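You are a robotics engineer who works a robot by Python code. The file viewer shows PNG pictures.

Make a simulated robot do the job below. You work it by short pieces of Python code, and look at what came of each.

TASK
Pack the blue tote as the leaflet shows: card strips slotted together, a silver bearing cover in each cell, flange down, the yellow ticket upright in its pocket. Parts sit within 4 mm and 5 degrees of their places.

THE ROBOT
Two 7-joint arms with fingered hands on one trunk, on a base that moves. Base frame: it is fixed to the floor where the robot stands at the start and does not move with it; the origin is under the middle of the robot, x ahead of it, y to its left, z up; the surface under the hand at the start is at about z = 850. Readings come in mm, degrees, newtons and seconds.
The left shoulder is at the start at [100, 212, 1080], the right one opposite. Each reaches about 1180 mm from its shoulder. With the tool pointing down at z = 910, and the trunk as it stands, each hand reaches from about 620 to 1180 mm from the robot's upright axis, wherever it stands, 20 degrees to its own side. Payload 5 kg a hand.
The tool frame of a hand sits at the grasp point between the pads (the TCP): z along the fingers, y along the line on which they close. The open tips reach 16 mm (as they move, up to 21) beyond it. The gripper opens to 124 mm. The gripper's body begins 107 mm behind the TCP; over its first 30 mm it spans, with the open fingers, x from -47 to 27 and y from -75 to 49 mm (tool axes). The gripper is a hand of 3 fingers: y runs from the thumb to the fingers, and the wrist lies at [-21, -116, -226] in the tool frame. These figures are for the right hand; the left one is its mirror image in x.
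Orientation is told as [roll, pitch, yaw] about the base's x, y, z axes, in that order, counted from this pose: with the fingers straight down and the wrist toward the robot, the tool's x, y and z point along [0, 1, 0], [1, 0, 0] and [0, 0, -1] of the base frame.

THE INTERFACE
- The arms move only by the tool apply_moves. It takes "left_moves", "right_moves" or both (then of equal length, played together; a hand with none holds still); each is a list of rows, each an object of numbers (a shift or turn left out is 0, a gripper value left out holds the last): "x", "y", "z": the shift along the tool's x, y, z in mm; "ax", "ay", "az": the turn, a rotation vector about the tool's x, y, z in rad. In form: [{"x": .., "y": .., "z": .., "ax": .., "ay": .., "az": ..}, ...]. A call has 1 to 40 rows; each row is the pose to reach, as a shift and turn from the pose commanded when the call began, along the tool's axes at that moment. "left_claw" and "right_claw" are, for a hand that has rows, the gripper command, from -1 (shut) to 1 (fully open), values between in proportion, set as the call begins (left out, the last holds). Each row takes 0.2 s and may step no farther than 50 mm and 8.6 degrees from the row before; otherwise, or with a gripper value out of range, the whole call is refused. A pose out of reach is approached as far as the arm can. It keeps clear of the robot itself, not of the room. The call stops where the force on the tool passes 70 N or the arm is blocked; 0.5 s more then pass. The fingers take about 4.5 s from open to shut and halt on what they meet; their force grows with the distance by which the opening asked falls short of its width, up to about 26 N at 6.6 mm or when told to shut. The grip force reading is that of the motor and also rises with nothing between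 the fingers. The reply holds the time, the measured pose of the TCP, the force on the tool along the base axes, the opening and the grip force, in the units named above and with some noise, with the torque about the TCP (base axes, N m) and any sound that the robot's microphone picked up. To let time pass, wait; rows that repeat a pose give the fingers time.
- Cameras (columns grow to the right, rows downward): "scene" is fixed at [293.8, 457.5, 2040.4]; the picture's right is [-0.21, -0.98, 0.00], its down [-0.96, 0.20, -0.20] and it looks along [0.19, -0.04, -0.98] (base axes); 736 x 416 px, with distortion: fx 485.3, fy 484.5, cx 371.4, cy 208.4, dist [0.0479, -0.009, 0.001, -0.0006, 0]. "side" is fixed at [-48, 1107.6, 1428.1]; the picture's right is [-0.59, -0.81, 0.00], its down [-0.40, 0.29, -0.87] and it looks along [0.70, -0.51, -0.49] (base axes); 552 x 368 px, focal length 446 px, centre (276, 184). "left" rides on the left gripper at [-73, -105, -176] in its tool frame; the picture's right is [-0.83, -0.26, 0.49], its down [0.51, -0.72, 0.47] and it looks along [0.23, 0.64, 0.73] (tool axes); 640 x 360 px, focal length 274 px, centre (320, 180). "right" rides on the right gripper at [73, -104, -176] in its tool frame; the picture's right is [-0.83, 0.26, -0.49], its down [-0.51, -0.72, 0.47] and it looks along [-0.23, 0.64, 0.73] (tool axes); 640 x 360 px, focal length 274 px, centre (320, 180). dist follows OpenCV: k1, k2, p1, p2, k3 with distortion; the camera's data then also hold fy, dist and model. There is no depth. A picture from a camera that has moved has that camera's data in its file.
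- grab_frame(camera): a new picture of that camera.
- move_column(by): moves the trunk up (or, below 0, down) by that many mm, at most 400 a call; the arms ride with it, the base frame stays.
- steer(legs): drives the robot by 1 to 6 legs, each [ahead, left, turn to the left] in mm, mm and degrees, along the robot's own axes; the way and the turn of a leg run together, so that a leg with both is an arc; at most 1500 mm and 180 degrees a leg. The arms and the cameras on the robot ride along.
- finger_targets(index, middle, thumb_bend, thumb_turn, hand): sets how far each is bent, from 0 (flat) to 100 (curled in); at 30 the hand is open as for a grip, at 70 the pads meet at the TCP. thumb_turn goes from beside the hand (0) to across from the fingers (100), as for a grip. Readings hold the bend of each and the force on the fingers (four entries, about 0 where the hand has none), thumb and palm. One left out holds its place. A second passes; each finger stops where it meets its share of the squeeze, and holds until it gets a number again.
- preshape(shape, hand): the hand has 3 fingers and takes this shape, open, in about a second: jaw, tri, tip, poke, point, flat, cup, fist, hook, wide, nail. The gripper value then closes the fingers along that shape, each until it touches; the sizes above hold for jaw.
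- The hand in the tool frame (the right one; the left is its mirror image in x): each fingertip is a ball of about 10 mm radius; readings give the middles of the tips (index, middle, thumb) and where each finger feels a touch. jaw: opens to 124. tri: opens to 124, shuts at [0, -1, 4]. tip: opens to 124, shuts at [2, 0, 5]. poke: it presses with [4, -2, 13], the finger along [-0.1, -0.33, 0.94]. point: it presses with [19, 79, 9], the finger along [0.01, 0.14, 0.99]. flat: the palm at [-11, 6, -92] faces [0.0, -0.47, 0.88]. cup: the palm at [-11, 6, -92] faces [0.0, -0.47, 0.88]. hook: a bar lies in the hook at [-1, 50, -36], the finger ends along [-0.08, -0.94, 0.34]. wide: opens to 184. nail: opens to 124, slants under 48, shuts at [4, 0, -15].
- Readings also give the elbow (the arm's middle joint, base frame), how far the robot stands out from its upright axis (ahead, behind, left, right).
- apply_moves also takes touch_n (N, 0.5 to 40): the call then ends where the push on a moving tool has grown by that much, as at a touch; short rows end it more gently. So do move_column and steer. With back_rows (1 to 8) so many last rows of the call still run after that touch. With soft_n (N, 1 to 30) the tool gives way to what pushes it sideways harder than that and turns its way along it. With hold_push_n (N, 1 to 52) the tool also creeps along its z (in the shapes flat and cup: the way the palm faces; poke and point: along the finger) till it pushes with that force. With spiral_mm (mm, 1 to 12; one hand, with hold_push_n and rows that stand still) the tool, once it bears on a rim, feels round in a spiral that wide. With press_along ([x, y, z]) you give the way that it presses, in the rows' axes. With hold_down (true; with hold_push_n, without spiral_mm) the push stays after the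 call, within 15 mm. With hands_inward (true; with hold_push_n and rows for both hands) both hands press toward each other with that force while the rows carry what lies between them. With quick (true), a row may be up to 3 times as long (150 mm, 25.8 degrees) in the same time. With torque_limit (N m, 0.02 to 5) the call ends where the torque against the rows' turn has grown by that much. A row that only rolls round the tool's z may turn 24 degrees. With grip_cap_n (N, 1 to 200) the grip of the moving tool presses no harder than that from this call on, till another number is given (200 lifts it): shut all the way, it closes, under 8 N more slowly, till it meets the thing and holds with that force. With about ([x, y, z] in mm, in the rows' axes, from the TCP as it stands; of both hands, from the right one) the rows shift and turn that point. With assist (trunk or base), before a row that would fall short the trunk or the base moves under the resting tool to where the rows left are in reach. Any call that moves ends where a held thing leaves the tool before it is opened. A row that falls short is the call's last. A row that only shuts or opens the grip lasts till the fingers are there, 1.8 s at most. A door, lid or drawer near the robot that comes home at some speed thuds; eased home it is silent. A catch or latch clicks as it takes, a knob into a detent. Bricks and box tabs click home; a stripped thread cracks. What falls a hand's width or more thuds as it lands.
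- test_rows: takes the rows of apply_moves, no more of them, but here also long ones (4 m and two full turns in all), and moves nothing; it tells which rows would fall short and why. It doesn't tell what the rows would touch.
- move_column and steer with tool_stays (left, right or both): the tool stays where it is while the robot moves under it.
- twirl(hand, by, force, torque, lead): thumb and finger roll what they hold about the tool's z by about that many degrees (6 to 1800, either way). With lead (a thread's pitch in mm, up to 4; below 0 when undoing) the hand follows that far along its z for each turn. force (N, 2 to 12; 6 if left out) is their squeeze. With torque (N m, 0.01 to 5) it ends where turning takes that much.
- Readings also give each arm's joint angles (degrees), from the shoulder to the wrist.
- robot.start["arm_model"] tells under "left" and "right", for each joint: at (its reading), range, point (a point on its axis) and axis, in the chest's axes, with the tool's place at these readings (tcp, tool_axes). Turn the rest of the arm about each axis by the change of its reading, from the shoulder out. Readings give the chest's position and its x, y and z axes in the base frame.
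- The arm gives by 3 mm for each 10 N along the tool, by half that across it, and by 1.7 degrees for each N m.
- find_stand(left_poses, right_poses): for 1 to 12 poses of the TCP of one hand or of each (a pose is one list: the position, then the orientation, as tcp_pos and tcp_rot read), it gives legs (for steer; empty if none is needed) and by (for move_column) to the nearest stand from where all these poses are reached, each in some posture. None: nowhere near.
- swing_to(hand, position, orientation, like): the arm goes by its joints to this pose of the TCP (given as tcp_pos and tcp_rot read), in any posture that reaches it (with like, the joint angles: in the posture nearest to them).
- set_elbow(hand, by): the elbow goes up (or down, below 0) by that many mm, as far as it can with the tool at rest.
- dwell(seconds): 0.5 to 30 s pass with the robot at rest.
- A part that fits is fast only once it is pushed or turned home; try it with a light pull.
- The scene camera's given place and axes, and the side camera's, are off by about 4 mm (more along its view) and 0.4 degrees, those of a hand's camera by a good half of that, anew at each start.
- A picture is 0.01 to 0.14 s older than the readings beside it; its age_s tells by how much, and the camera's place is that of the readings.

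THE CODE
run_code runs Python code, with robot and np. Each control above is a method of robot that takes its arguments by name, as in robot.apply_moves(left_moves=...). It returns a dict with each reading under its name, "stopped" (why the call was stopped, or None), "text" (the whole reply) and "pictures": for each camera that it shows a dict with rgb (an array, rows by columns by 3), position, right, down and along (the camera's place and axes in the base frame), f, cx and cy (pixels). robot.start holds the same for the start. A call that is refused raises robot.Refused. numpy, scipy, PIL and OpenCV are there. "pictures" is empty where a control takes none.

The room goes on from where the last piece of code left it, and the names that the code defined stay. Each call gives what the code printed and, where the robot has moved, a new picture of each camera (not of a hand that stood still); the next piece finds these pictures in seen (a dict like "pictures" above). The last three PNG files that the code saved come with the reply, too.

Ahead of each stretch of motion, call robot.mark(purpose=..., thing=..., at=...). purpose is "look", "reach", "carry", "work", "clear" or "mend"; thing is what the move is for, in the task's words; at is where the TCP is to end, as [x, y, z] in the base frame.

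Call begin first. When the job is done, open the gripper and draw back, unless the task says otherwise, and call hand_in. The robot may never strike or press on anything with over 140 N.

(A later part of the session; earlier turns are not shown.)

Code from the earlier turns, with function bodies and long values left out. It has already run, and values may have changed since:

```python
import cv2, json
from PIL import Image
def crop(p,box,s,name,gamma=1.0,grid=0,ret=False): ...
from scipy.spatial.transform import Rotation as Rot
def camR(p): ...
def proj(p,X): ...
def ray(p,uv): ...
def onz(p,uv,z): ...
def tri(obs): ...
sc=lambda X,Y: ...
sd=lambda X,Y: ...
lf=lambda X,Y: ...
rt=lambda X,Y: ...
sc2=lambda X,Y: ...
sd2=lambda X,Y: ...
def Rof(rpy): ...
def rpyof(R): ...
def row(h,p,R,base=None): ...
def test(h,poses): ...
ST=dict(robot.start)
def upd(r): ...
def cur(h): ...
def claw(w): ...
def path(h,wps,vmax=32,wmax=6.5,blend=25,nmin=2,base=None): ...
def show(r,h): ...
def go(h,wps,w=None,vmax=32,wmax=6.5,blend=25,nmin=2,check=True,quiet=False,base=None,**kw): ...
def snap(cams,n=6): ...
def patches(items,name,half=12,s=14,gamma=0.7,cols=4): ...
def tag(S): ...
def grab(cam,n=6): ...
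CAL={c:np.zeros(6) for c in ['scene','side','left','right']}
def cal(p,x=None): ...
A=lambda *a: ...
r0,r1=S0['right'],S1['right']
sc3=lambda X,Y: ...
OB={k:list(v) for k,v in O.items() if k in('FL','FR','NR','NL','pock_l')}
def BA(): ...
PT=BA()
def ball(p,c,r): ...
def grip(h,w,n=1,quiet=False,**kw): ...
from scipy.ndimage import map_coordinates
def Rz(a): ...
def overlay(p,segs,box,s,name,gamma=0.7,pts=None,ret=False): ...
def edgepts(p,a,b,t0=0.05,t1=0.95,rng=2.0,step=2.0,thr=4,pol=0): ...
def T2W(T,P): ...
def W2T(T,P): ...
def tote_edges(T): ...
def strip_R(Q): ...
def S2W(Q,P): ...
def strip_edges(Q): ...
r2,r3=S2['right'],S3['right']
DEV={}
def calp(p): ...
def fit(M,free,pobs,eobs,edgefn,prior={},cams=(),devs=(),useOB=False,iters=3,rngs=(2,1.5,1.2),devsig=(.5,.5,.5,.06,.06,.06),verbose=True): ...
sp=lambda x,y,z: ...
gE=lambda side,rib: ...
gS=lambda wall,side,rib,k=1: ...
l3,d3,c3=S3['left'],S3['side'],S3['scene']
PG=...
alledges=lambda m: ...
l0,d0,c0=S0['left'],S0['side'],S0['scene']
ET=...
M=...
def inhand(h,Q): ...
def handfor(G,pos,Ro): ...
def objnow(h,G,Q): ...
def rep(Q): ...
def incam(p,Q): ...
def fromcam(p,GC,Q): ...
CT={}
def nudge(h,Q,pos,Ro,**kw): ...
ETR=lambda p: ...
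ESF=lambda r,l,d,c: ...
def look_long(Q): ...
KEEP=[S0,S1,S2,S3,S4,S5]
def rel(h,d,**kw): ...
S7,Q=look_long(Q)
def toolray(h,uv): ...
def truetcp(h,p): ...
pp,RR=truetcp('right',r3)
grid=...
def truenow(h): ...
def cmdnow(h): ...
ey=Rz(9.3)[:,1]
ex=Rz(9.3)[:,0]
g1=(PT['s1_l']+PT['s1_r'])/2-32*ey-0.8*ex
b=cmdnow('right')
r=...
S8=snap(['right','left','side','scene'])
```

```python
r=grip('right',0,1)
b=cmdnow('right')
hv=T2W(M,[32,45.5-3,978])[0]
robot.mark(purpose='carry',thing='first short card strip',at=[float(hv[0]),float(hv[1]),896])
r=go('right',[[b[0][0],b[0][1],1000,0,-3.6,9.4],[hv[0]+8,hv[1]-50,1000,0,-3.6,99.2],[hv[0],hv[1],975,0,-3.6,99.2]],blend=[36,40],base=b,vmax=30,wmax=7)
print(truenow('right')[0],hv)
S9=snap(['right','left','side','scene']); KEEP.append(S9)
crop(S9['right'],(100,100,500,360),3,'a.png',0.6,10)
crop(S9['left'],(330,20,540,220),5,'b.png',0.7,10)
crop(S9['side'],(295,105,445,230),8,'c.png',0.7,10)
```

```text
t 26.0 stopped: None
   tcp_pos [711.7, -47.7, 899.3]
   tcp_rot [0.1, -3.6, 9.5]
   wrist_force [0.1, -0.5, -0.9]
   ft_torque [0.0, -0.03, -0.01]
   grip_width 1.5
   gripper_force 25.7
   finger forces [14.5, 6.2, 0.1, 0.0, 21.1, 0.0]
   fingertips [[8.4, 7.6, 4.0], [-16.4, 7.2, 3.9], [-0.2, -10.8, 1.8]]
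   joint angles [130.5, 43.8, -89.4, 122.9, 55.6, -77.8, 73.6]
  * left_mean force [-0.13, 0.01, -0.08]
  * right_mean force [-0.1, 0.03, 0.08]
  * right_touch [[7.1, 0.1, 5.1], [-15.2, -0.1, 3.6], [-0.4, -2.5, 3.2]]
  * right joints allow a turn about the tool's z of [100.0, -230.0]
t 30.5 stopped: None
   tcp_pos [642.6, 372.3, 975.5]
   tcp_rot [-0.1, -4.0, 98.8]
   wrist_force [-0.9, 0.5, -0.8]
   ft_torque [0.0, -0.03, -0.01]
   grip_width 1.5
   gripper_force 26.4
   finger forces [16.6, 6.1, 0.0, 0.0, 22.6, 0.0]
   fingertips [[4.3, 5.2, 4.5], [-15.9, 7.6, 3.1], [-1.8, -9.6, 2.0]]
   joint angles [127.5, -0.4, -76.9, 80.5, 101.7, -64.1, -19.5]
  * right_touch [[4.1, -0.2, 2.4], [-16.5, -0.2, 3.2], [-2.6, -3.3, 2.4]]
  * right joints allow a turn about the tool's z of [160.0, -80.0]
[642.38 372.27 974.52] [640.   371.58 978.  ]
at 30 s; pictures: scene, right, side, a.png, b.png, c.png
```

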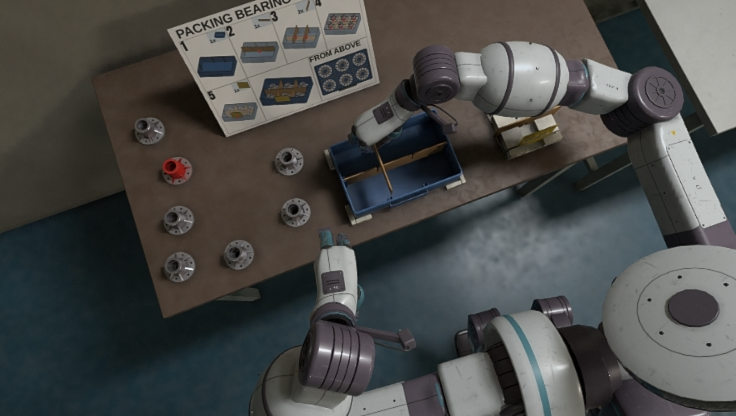

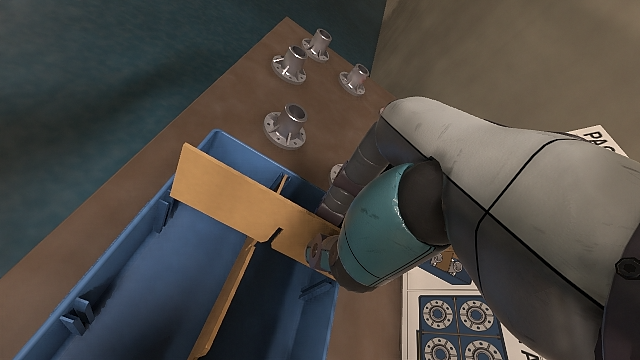

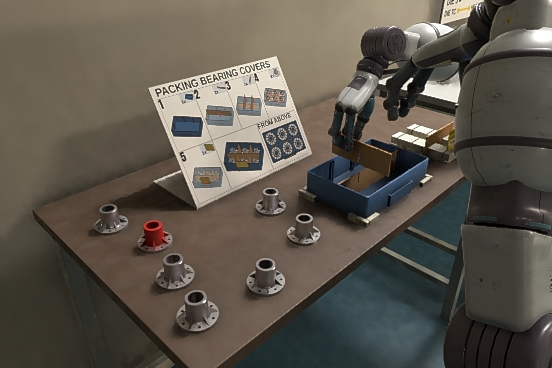

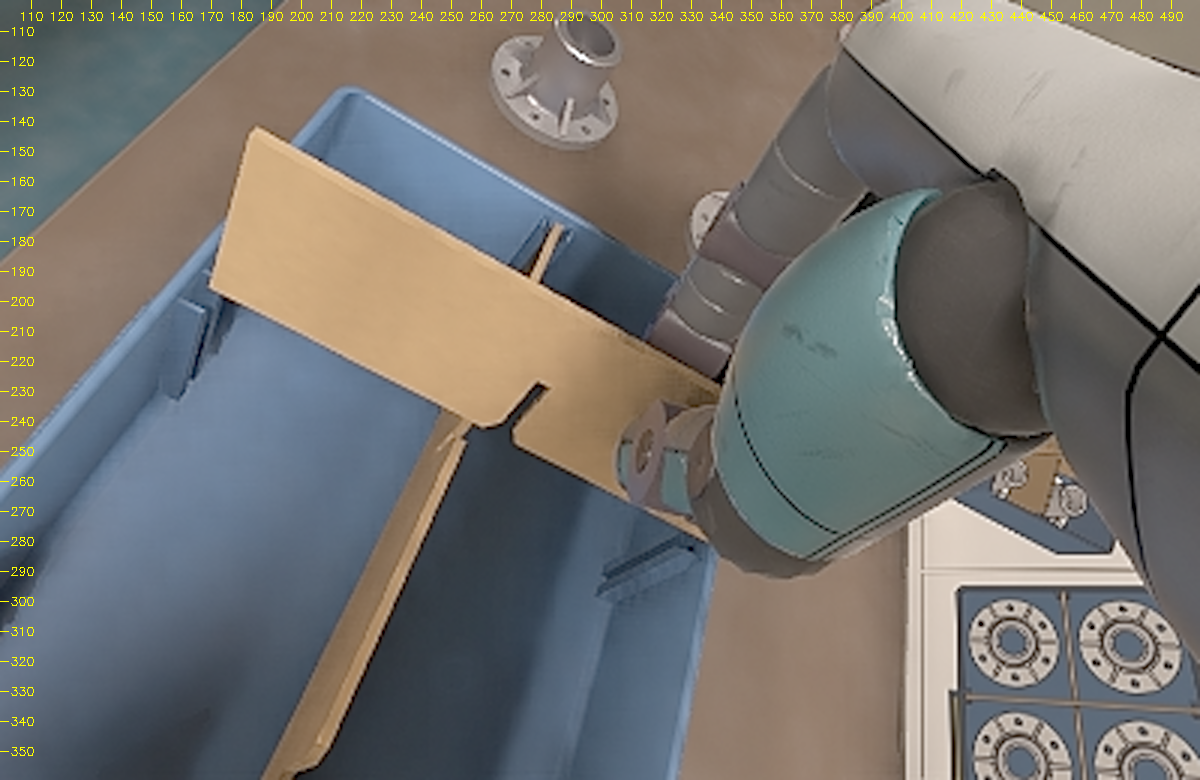

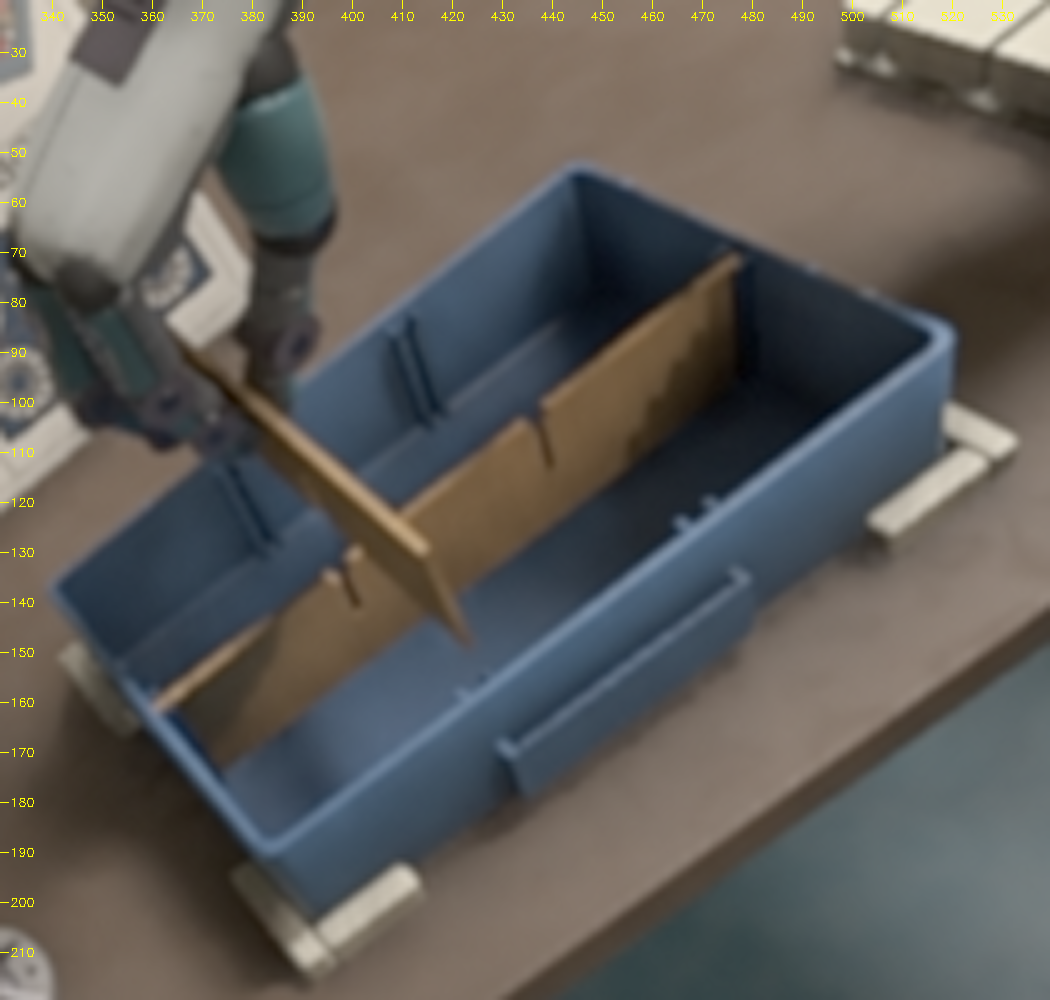

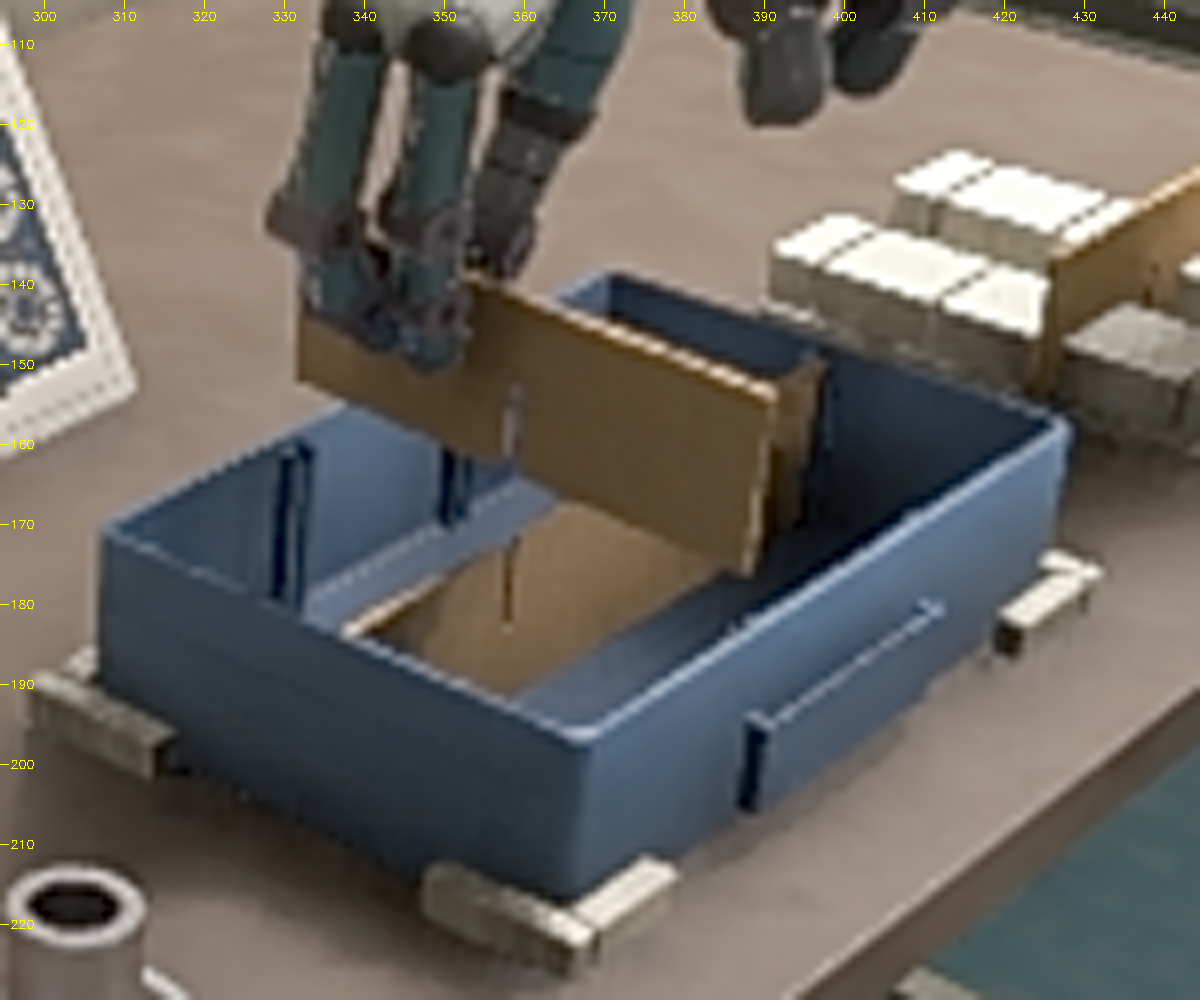

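```python
r9,l9,d9,c9=[S9[k] for k in ['right','left','side','scene']]
DEV[id(l9)]=DEV[id(l3)]
Q=dict(M); c=T2W(M,[4,45.5,990])[0]; Q.update(sx=c[0],sy=c[1],sz=c[2],syaw=99,sroll=0,stilt=0,L=171.5,H=60.2)
P9=[(r9,sp(0,1,0),A(184.2,142.9),.4),(r9,sp(-1,1,1),A(170,196),.4),(l9,sp(0,1,0),A(415,130.4),.5),(l9,sp(0,1,1),A(424.2,149.2),.6),(l9,sp(0,-1,0),A(367,89.6),.8),
(d9,sp(0,1,0),A(391.5,154),.5),(d9,sp(1,1,1),A(388,177.1),.5),(d9,sp(1,-1,1),A(332.1,152.25),.5)]
POSE=['sx','sy','sz','syaw','sroll','stilt']
Q=fit(Q,POSE,P9,[],None); rep(Q)
overlay(calp(r9),alledges(Q).values(),(30,100,430,360),3,'a.png')
overlay(calp(c9),alledges(Q).values(),(345,110,425,215),10,'b.png')
crop(c9,(345,110,425,215),10,'c.png',0.7,10)
```

```text
pt right [184.2 142.9] [0.05 0.41]
  pt right [170. 196.] [-0.85 -0.17]
  pt left [415.  130.4] [-2.06  0.11]
  pt left [424.2 149.2] [-1.57  1.01]
  pt left [367.   89.6] [-6.32 -8.35]
  pt side [391.5 154. ] [ 0.08 -0.01]
  pt side [388.  177.1] [ 0.15 -0.29]
  pt side [332.1  152.25] [-0.11 -0.34]
{'sx': '612.97+-0.38', 'sy': '368.21+-1.11', 'sz': '991.36+-0.78', 'syaw': '96.84+-0.68', 'sroll': '-1.47+-0.45', 'stilt': '3.31+-0.69'}
bottom ends / top mid in tote [[-79.5, 43.2, 929.1], [91.8, 36.6, 933.5], [4.8, 43.5, 991.4]] roll,tilt,yaw [-1.47  3.31 87.71]
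at 30 s; pictures: a.png, b.png, c.png
```

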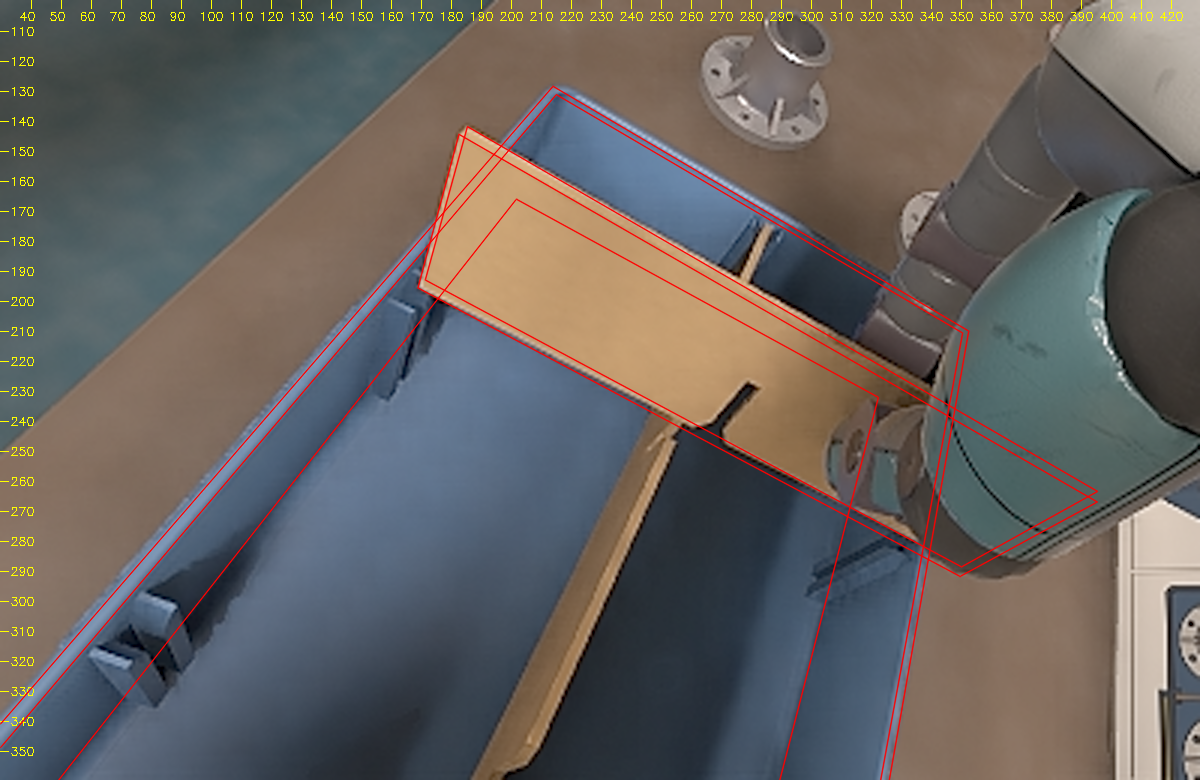

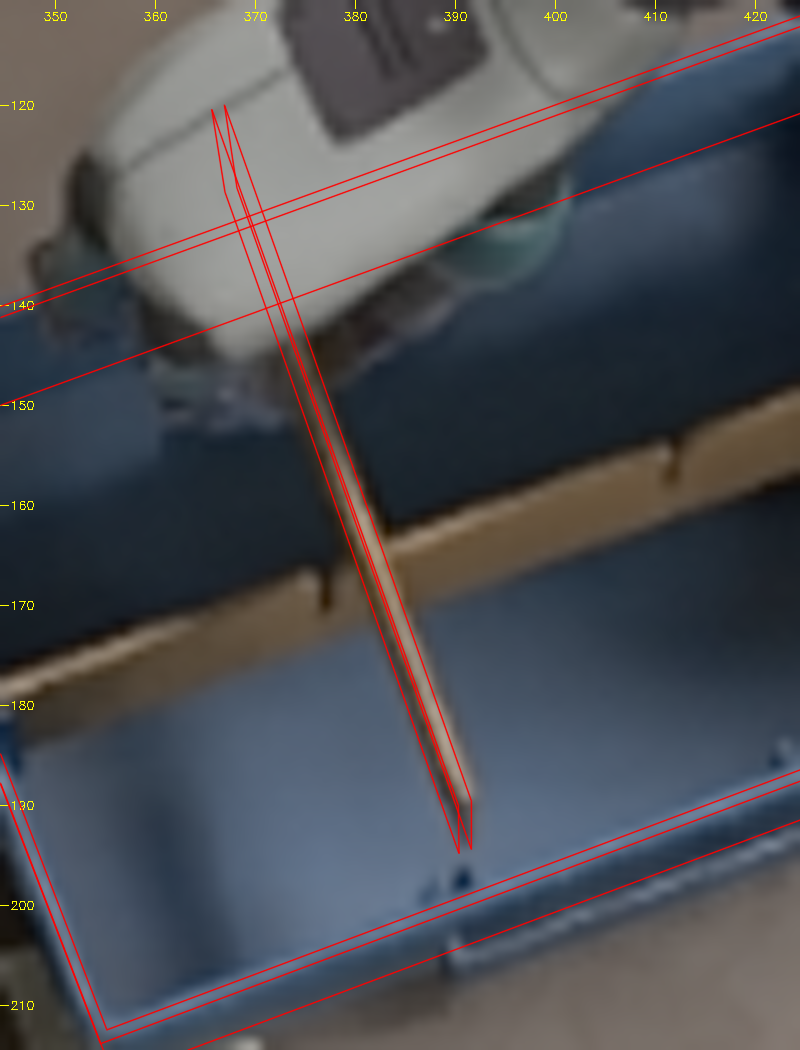

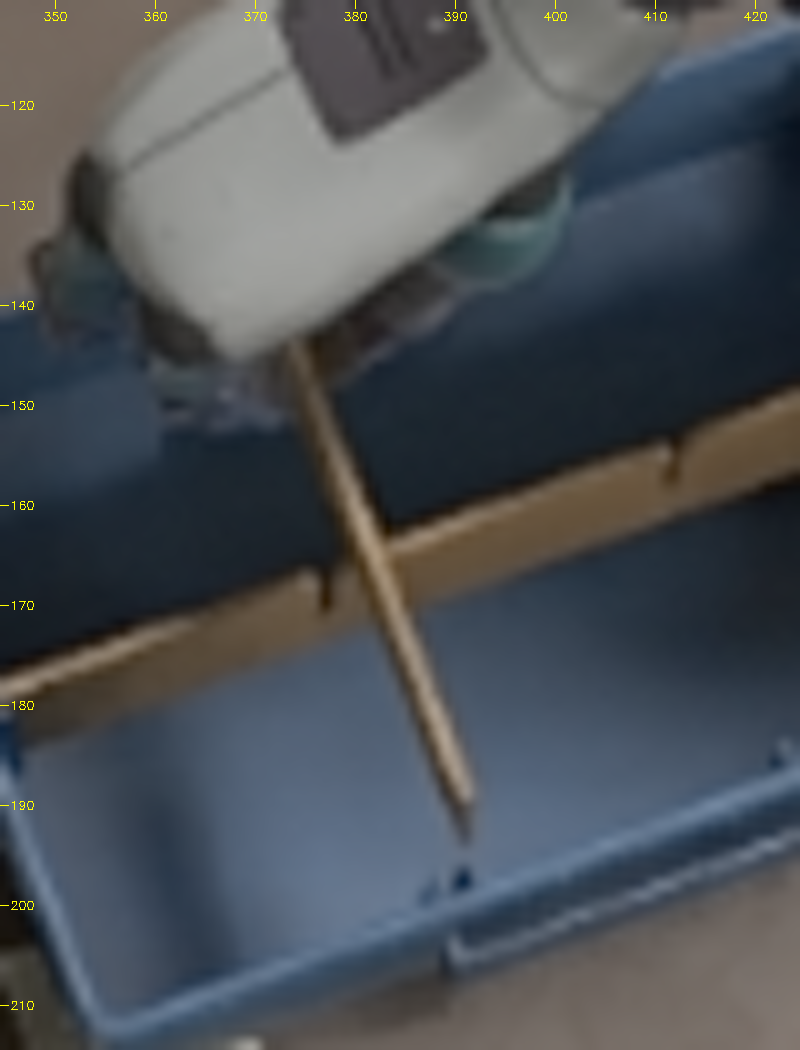

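```python
P9=[p for i,p in enumerate(P9) if i!=4]+[(c9,sp(0,1,0),A(391.1,189.8),.4),(c9,sp(1,1,1),A(390.9,194.3),.5)]
PG9=[(r9,gS(-1,-1,1),A(80.5,299),.7),(r9,gS(-1,-1,-1),A(67.3,318.7),.7),(r9,gS(-1,1,-1),A(164,201.5),.7),(r9,gS(1,1,-1),A(328.3,281),.7)]
OB['ctB'].append((r9,A(295.3,112.7)))
ET9=lambda p:[(p,'oN',.3,.7),(p,'oN',.04,.12),(p,'oL',.06,.4),(p,'iL',.06,.4),(p,'oF',.42,.65),(p,'iN',.4,.62)]
ES9=lambda r,l,d,c:[(r,'sTf',.02,.45),(r,'sTf',.56,.68),(r,'sBn',.03,.38),(r,'sBn',.58,.75),(r,'sLn',.1,.9),(d,'sBf',.55,.97),(d,'sRf',.55,.95),(d,'sTn',.12,.4),(c,'sTn',.03,.3),(c,'sTn',.42,.58),(c,'sBf',.05,.35),(l,'sBf',.03,.2),(l,'sLn',.5,.95)]
Q=fit(Q,POSE,P9+PG9,[],None,devs=[r9],verbose=False)
fr=['cx','cy','yaw','a','b','g','zg','py','zt','t','gd']+POSE+['L','H']
Q=fit(Q,fr,P9+PG+PG9,ET+ET9(r9)+ES9(r9,l9,d9,c9)+[(l9,'oF',.05,.25),(l9,'oF',.55,.95),(l9,'oR',.05,.95)],alledges,cams=list(CAL),devs=[r0,r1,r2,r3,l3,l0,r9,l9],useOB=True,iters=2,rngs=(1.6,1.1),prior={'t':(2.6,.3),'gd':(4.5,.5),'H':(60.2,.4),'L':(171.5,.8)})
print(CAL,DEV[id(r9)],DEV[id(l9)],l9['position']-l3['position']); rep(Q); print('inner half',Q['a']-Q['t'])
overlay(calp(r9),alledges(Q).values(),(30,100,430,360),3,'a.png')
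overlay(calp(l9),alledges(Q).values(),(330,20,540,220),5,'b.png')
```

```text
{'sx': '613.73+-0.46', 'sy': '367.21+-1.21', 'sz': '990.56+-0.75', 'syaw': '97.13+-0.78', 'sroll': '-2.04+-0.36', 'stilt': '3.61+-0.48'}
  pt right [184.2 142.9] [0.27 0.65]
  pt right [170. 196.] [-0.29 -0.19]
  pt left [415.  130.4] [ 0.42 -0.45]
  pt left [424.2 149.2] [0.41 0.85]
  pt side [391.5 154. ] [ 0.58 -0.12]
  pt side [388.  177.1] [ 0.53 -0.34]
  pt side [332.1  152.25] [-0.39  0.15]
  pt scene [391.1 189.8] [0.9  0.42]
  pt scene [390.9 194.3] [0.39 1.05]
  pt right [146.8 193.8] [-1.8  -0.59]
  pt right [155. 183.] [-1.27  0.42]
  pt right [397.9 321. ] [0.03 0.19]
  pt right [398.7 310.1] [0.02 0.32]
  pt right [274.2 169.7] [-0.38 -0.38]
  pt right [282.5 174.5] [-0.06 -0.07]
  pt right [203.3 335.3] [ 0.16 -0.42]
  pt right [188.8 329.8] [ 0.37 -0.69]
  pt right [106.7 275.9] [0.19 0.17]
  pt right [101.8 284.8] [-0.27  0.46]
  pt right [ 70.6 198.3] [-0.07 -0.23]
  pt right [ 60.5 194.2] [0.05 0.79]
  pt left [473.   70.3] [0.62 0.1 ]
  pt left [478.3  72. ] [-0.2   0.56]
  pt right [ 80.5 299. ] [1.77 1.11]
  pt right [ 67.3 318.7] [-0.13 -0.18]
  pt right [164.  201.5] [-0.66 -0.22]
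  pt right [328.3 281. ] [2.62 3.1 ]
  edge right oL 54 0.08 0.30
  edge right oF 47 0.12 0.10
  edge right iR 19 0.01 0.11
  edge right iN 38 0.01 0.23
  edge right iF 34 -0.13 0.06
  edge right oF 58 0.31 0.21
  edge right iF 28 -0.29 0.06
  edge right iR 62 -0.05 0.38
  edge left oF 35 0.32 0.13
  edge left oR 16 0.42 0.30
  edge left iR 11 -0.35 0.15
  edge left oR 37 0.41 0.35
  edge left iR 12 -0.24 0.11
  edge side oF 32 -0.52 0.06
  edge side oL 30 -0.27 0.13
  edge side iR 24 -0.06 0.32
  edge scene oF 50 -0.50 0.47
  edge scene iR 31 -0.32 0.12
  edge scene iL 30 0.34 0.29
  edge right oN 81 -0.17 0.19
  edge right oN 8 -0.06 0.04
  edge right oL 29 -0.66 0.04
  edge right iL 28 0.60 0.39
  edge right oF 27 0.21 0.45
  edge right iN 12 0.24 0.07
  edge right sTf 56 -0.03 0.07
  edge right sTf 13 -0.03 0.05
  edge right sBn 38 0.04 0.11
  edge right sBn 16 0.02 0.13
  edge right sLn 20 -0.02 0.09
  edge side sBf 12 0.14 0.14
  edge side sRf 4 0.03 0.13
  edge side sTn 7 -0.00 0.02
  edge scene sTn 10 -0.04 0.06
  edge scene sTn 5 0.01 0.03
  edge left sBf 7 -0.08 0.11
  edge left sLn 4 0.12 0.05
  edge left oF 13 -0.01 0.14
  edge left oF 28 -0.08 0.05
  edge left oR 36 0.11 0.30
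{'cx': '613.26+-0.65', 'cy': '325.15+-0.56', 'yaw': '9.15+-0.10', 'a': '88.96+-0.21', 'b': '139.03+-0.27', 'g': '5.38+-0.15', 'zg': '915.05+-1.63', 'py': '45.73+-0.22', 'zt': '918.78+-1.60', 't': '2.14+-0.11', 'gd': '4.34+-0.14', 'sx': '612.39+-0.70', 'sy': '367.08+-0.65', 'sz': '992.77+-1.54', 'syaw': '97.88+-0.19', 'sroll': '-1.41+-0.21', 'stilt': '2.84+-0.26', 'L': '171.11+-0.64', 'H': '60.14+-0.30'}
{'scene': array([ 5.66, -0.73, -1.57,  0.04, -0.01,  0.11]), 'side': array([ 0.55, -0.84, -1.26, -0.01, -0.13,  0.01]), 'left': array([-0.67,  1.44, -2.3 ,  0.04, -0.18,  0.41]), 'right': array([-0.64,  0.18,  1.48,  0.  , -0.09, -0.22])} [-0.32  0.4   0.27  0.02 -0.   -0.15] [-0.89 -0.2  -0.1  -0.07  0.07  0.03] [ 0.1 -0.2  0.3]
bottom ends / top mid in tote [[-78.3, 40.3, 930.6], [92.7, 36.7, 934.8], [5.8, 41.5, 992.8]] roll,tilt,yaw [-1.41  2.84 88.72]
inner half 86.81711396856024
at 30 s; pictures: a.png, b.png
```

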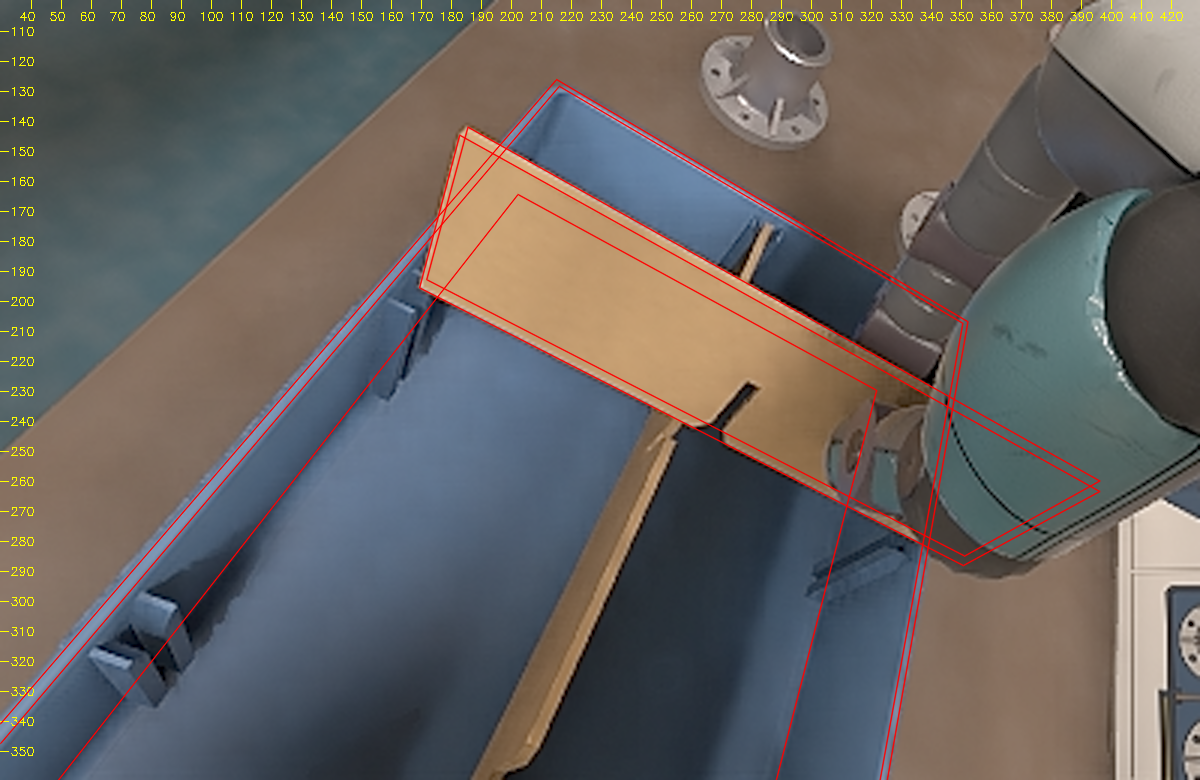

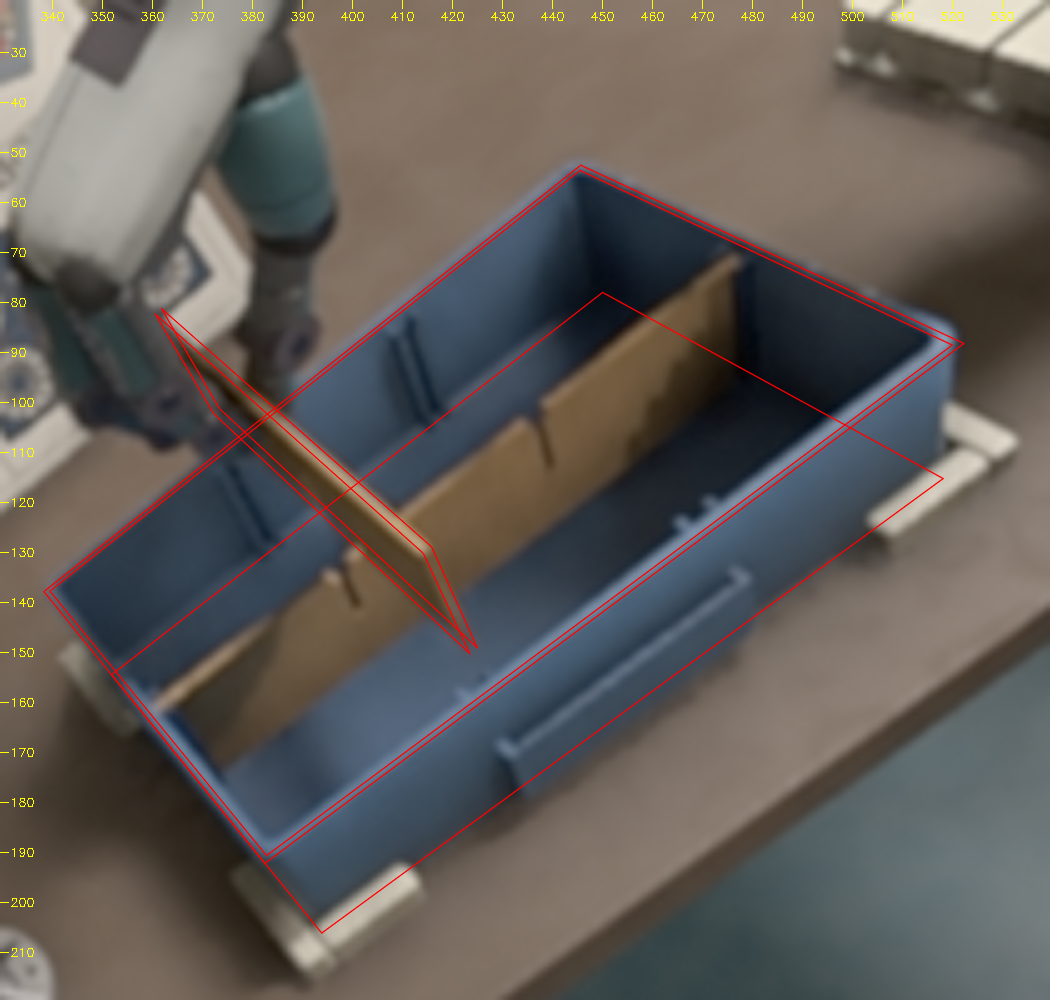

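```python
def edgepts(p,a,b,t0=0.05,t1=0.95,rng=2.0,step=2.0,thr=3,pol=0):
    "pol: None/0 any edge; (weights, world point on the side where the weighted colour is higher)"
    ua,ub=proj(p,[a+(b-a)*t0,a+(b-a)*t1]); L=np.linalg.norm(ub-ua)
    n=max(2,int(L/step)); ts=np.linspace(t0,t1,n); U=proj(p,a+(b-a)*ts[:,None])
    d=(ub-ua)/L; nr=np.array([-d[1],d[0]]); o=np.arange(-rng-0.5,rng+0.51,0.125); out=[]
    if pol:
        mid=a+(b-a)*(t0+t1)/2; e=proj(p,[mid+pol[1]])[0]-proj(p,[mid])[0]; sgn=np.sign(e@nr)
    for t,u in zip(ts,U):
        if not(2<u[0]<p['f32'].shape[1]-2 and 2<u[1]<p['f32'].shape[0]-2): continue
        pr=0
        for e in(-1,0,1):
            q=u+o[:,None]*nr+e*d-0.5
            pr=pr+np.stack([map_coordinates(p['f32'][:,:,c],[q[:,1],q[:,0]],order=1) for c in range(3)],1)/3
        dv=pr[8:]-pr[:-8]; g=np.linalg.norm(dv,axis=1); oo=o[4:-4]
        if pol: g=sgn*dv@pol[0]
        i=np.argmax(g)
        if g[i]<thr or i==0 or i==len(g)-1: continue
        w=np.clip(g-0.7*g[i],0,None)*(np.abs(oo-oo[i])<1.0); out.append((t,u+nr*(w@oo/w.sum()),nr))
    return out
BLUE=A(-1,0,1);LUM=A(.33,.33,.33)
OUT={'F':Rz(9.15)[:,0],'N':-Rz(9.15)[:,0],'L':Rz(9.15)[:,1],'R':-Rz(9.15)[:,1]}
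def withpol(es):
    o=[]
    for e in es:
        nm=e[1]
        if len(e)==4 and nm[0]=='o': e=e+((BLUE,-OUT[nm[1]]),)
        elif len(e)==4 and nm[0]=='i': e=e+((LUM,OUT[nm[1]]),)
        o.append(e)
    return o
E=tote_edges(Q)
for nm,t0,t1 in [('oF',.05,.25),('oR',.05,.6),('iR',.05,.4),('oL',.2,.8)]:
    for ps in [(c0,S8['scene'],c9),(d0,S8['side'],d9)]:
        out=[]
        for p in ps:
            o=edgepts(calp(p),*E[nm],t0,t1,2,pol=withpol([(p,nm,0,0)])[0][4]); a,b=E[nm]
            out.append(round(float(np.mean([(u-proj(calp(p),a+(b-a)*t)[0])@n for t,u,n in o])),2) if o else None)
        print(nm,ps[0]['name'],out)
Image.fromarray(np.clip(cv2.resize((S8['scene']['f32']-c0['f32'])[95:230,315:475],None,fx=6,fy=6)*4+128,0,255).astype(np.uint8)).save('a.png')
```

```text
oF scene [-1.04, -1.07, -1.04]
oF side [-0.66, -0.68, -0.71]
oR scene [0.95, 1.06, 1.09]
oR side [0.54, 0.86, 0.57]
iR scene [0.39, 0.09, -0.02]
iR side [-0.25, -0.3, 0.33]
oL scene [-0.11, -0.25, -0.44]
oL side [0.09, -0.13, -0.61]
at 30 s; pictures: a.png
```

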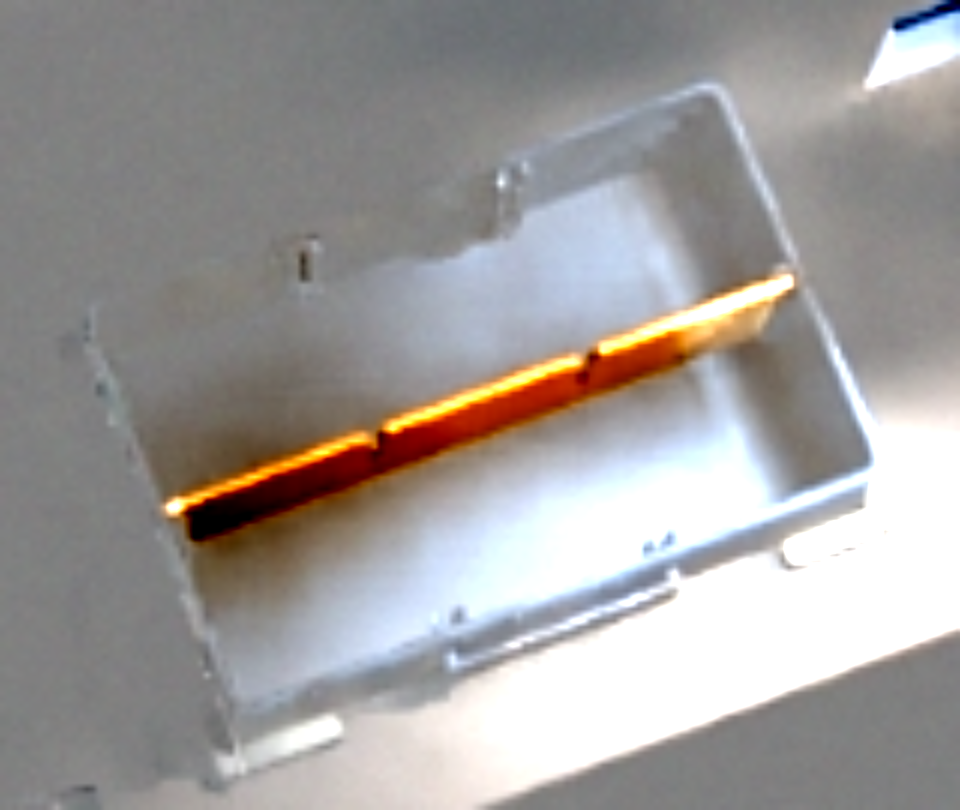

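```python
CAL.update({'scene':A(-0.15,-0.19,-2.49,0.05,-0.24,0.14),'side':A(0.01,-0.28,-0.61,0.05,-0.11,0.02),'left':A(0.11,0.21,-1.21,0.18,-0.14,0.29),'right':A(0,0.16,3,-0.02,0,-0.26)})
DEV.clear()
for k in ['cx','cy','yaw','a','b','g','zg','py','zt','t','gd']: Q[k]=M[k]
Q['t']=3
r7=S7['right']
ET7=[(r7,'oL',.2,.9),(r7,'oF',.05,.38),(r7,'iF',.05,.3),(r7,'iR',.38,.55),(r7,'oR',.38,.5)]
ETall=withpol(ET+ET7+ET9(r9)+[(l9,'oF',.05,.25),(l9,'oF',.55,.95),(l9,'oR',.05,.95),(l9,'iN',.6,.95),(c0,'oR',.05,.95),(c9,'iN',.5,.95),(d9,'iN',.5,.95)])
Q=fit(Q,fr,P9+PG+PG9[1:3],ETall+ES9(r9,l9,d9,c9),alledges,cams=list(CAL),devs=[r0,r1,r2,r3,l3,l0,r9,l9,r7],useOB=True,iters=3,rngs=(2.2,1.5,1.2),prior={'t':(3,.1),'gd':(4.5,.5),'H':(60.2,.4),'L':(171.5,.8)})
print(CAL,[DEV[id(p)] for p in (r3,r7,r9,l9)]); rep(Q); print('inner half',Q['a']-Q['t'])
overlay(calp(r9),alledges(Q).values(),(30,100,430,360),3,'a.png')
overlay(calp(l9),alledges(Q).values(),(330,20,540,220),5,'b.png')
```

```text
pt right [184.2 142.9] [0.27 0.57]
  pt right [170. 196.] [-0.39 -0.22]
  pt left [415.  130.4] [-0.1  -0.38]
  pt left [424.2 149.2] [0.18 0.25]
  pt side [391.5 154. ] [0.03 0.25]
  pt side [388.  177.1] [ 0.07 -0.28]
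  pt side [332.1  152.25] [-0.43  0.12]
  pt scene [391.1 189.8] [ 0.96 -0.11]
  pt scene [390.9 194.3] [0.59 0.31]
  pt right [146.8 193.8] [-0.4  -0.53]
  pt right [155. 183.] [-0.09  0.74]
  pt right [397.9 321. ] [-0.09  0.  ]
  pt right [398.7 310.1] [-0.1   0.37]
  pt right [274.2 169.7] [ 0.02 -0.08]
  pt right [282.5 174.5] [0.14 0.12]
  pt right [203.3 335.3] [ 0.23 -0.66]
  pt right [188.8 329.8] [ 0.78 -0.83]
  pt right [106.7 275.9] [0.42 0.16]
  pt right [101.8 284.8] [0.06 0.25]
  pt right [ 70.6 198.3] [ 0.48 -0.1 ]
  pt right [ 60.5 194.2] [0.82 0.98]
  pt left [473.   70.3] [ 0.77 -0.36]
  pt left [478.3  72. ] [-0.13  0.03]
  pt right [ 67.3 318.7] [-0.5 -0.2]
  pt right [164.  201.5] [-0.4  -0.02]
  edge right oL 54 0.00 0.06
  edge right oF 47 -0.21 0.03
  edge right iR 18 -0.34 0.10
  edge right oR 17 0.37 0.11
  edge right iN 46 0.10 0.12
  edge right iF 33 0.10 0.06
  edge right oF 58 0.04 0.03
  edge right iF 27 -0.07 0.07
  edge right iR 60 -0.17 0.34
  edge left oF 61 0.18 0.08
  edge left oR 18 0.02 0.37
  edge left iR 16 -0.11 0.32
  edge left oR 38 -0.04 0.30
  edge left iR 12 0.10 0.08
  edge side oF 32 -0.03 0.05
  edge side oL 30 0.19 0.18
  edge side iR 26 0.24 0.22
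  edge scene oF 50 0.05 0.07
  edge scene iR 31 0.04 0.14
  edge scene iL 14 -0.28 0.32
  edge right oL 86 0.02 0.04
  edge right oF 54 -0.14 0.03
  edge right iF 41 0.04 0.15
  edge right iR 18 -0.34 0.07
  edge right oR 14 0.24 0.06
  edge right oN 92 -0.42 0.34
  edge right oN 8 0.02 0.03
  edge right oL 29 0.03 0.03
  edge right iL 28 -0.04 0.04
  edge right oF 28 0.11 0.06
  edge right iN 48 0.26 0.18
  edge left oF 13 -0.09 0.15
  edge left oF 28 0.02 0.08
  edge left oR 38 0.06 0.37
  edge left iN 30 0.14 0.07
  edge scene oR 32 -0.19 0.10
  edge scene iN 25 -0.03 0.06
  edge side iN 14 0.09 0.07
  edge right sTf 56 -0.08 0.08
  edge right sTf 13 -0.08 0.08
  edge right sBn 38 0.08 0.11
  edge right sBn 16 0.06 0.08
  edge right sLn 21 0.05 0.08
  edge side sBf 12 0.10 0.13
  edge side sRf 4 0.09 0.12
  edge side sTn 9 -0.13 0.64
  edge scene sTn 10 0.19 0.04
  edge scene sTn 5 0.22 0.03
  edge scene sBf 10 -0.84 0.43
  edge left sBf 6 0.13 0.13
  edge left sLn 4 0.23 0.10
{'cx': '613.36+-0.60', 'cy': '324.73+-0.51', 'yaw': '9.16+-0.10', 'a': '89.51+-0.19', 'b': '139.39+-0.26', 'g': '5.27+-0.15', 'zg': '914.05+-1.77', 'py': '45.77+-0.22', 'zt': '917.95+-1.75', 't': '3.25+-0.09', 'gd': '3.94+-0.16', 'sx': '611.29+-0.71', 'sy': '367.94+-0.57', 'sz': '990.84+-1.72', 'syaw': '97.98+-0.18', 'sroll': '-1.59+-0.20', 'stilt': '3.42+-0.28', 'L': '170.15+-0.78', 'H': '59.84+-0.36'}
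{'scene': array([ 2.28,  0.2 , -2.98,  0.13, -0.14,  0.2 ]), 'side': array([ 1.7 , -0.22, -3.21,  0.07, -0.09,  0.09]), 'left': array([-1.49,  1.77, -3.37,  0.05, -0.12,  0.03]), 'right': array([-0.8 ,  0.94,  2.24, -0.1 ,  0.03, -0.19])} [array([ 0.52,  0.06, -0.37,  0.01, -0.03,  0.01]), array([-0.15, -0.89,  0.76, -0.06,  0.02, -0.04]), array([-0.18,  0.42,  0.08, -0.02,  0.01,  0.01]), array([-0.1 ,  0.06, -0.14, -0.02, -0.  , -0.03])]
bottom ends / top mid in tote [[-78.6, 41.0, 928.8], [91.5, 37.8, 933.5], [4.8, 43.0, 990.8]] roll,tilt,yaw [-1.59  3.42 88.82]
inner half 86.25818865859223
at 30 s; pictures: a.png, b.png
```

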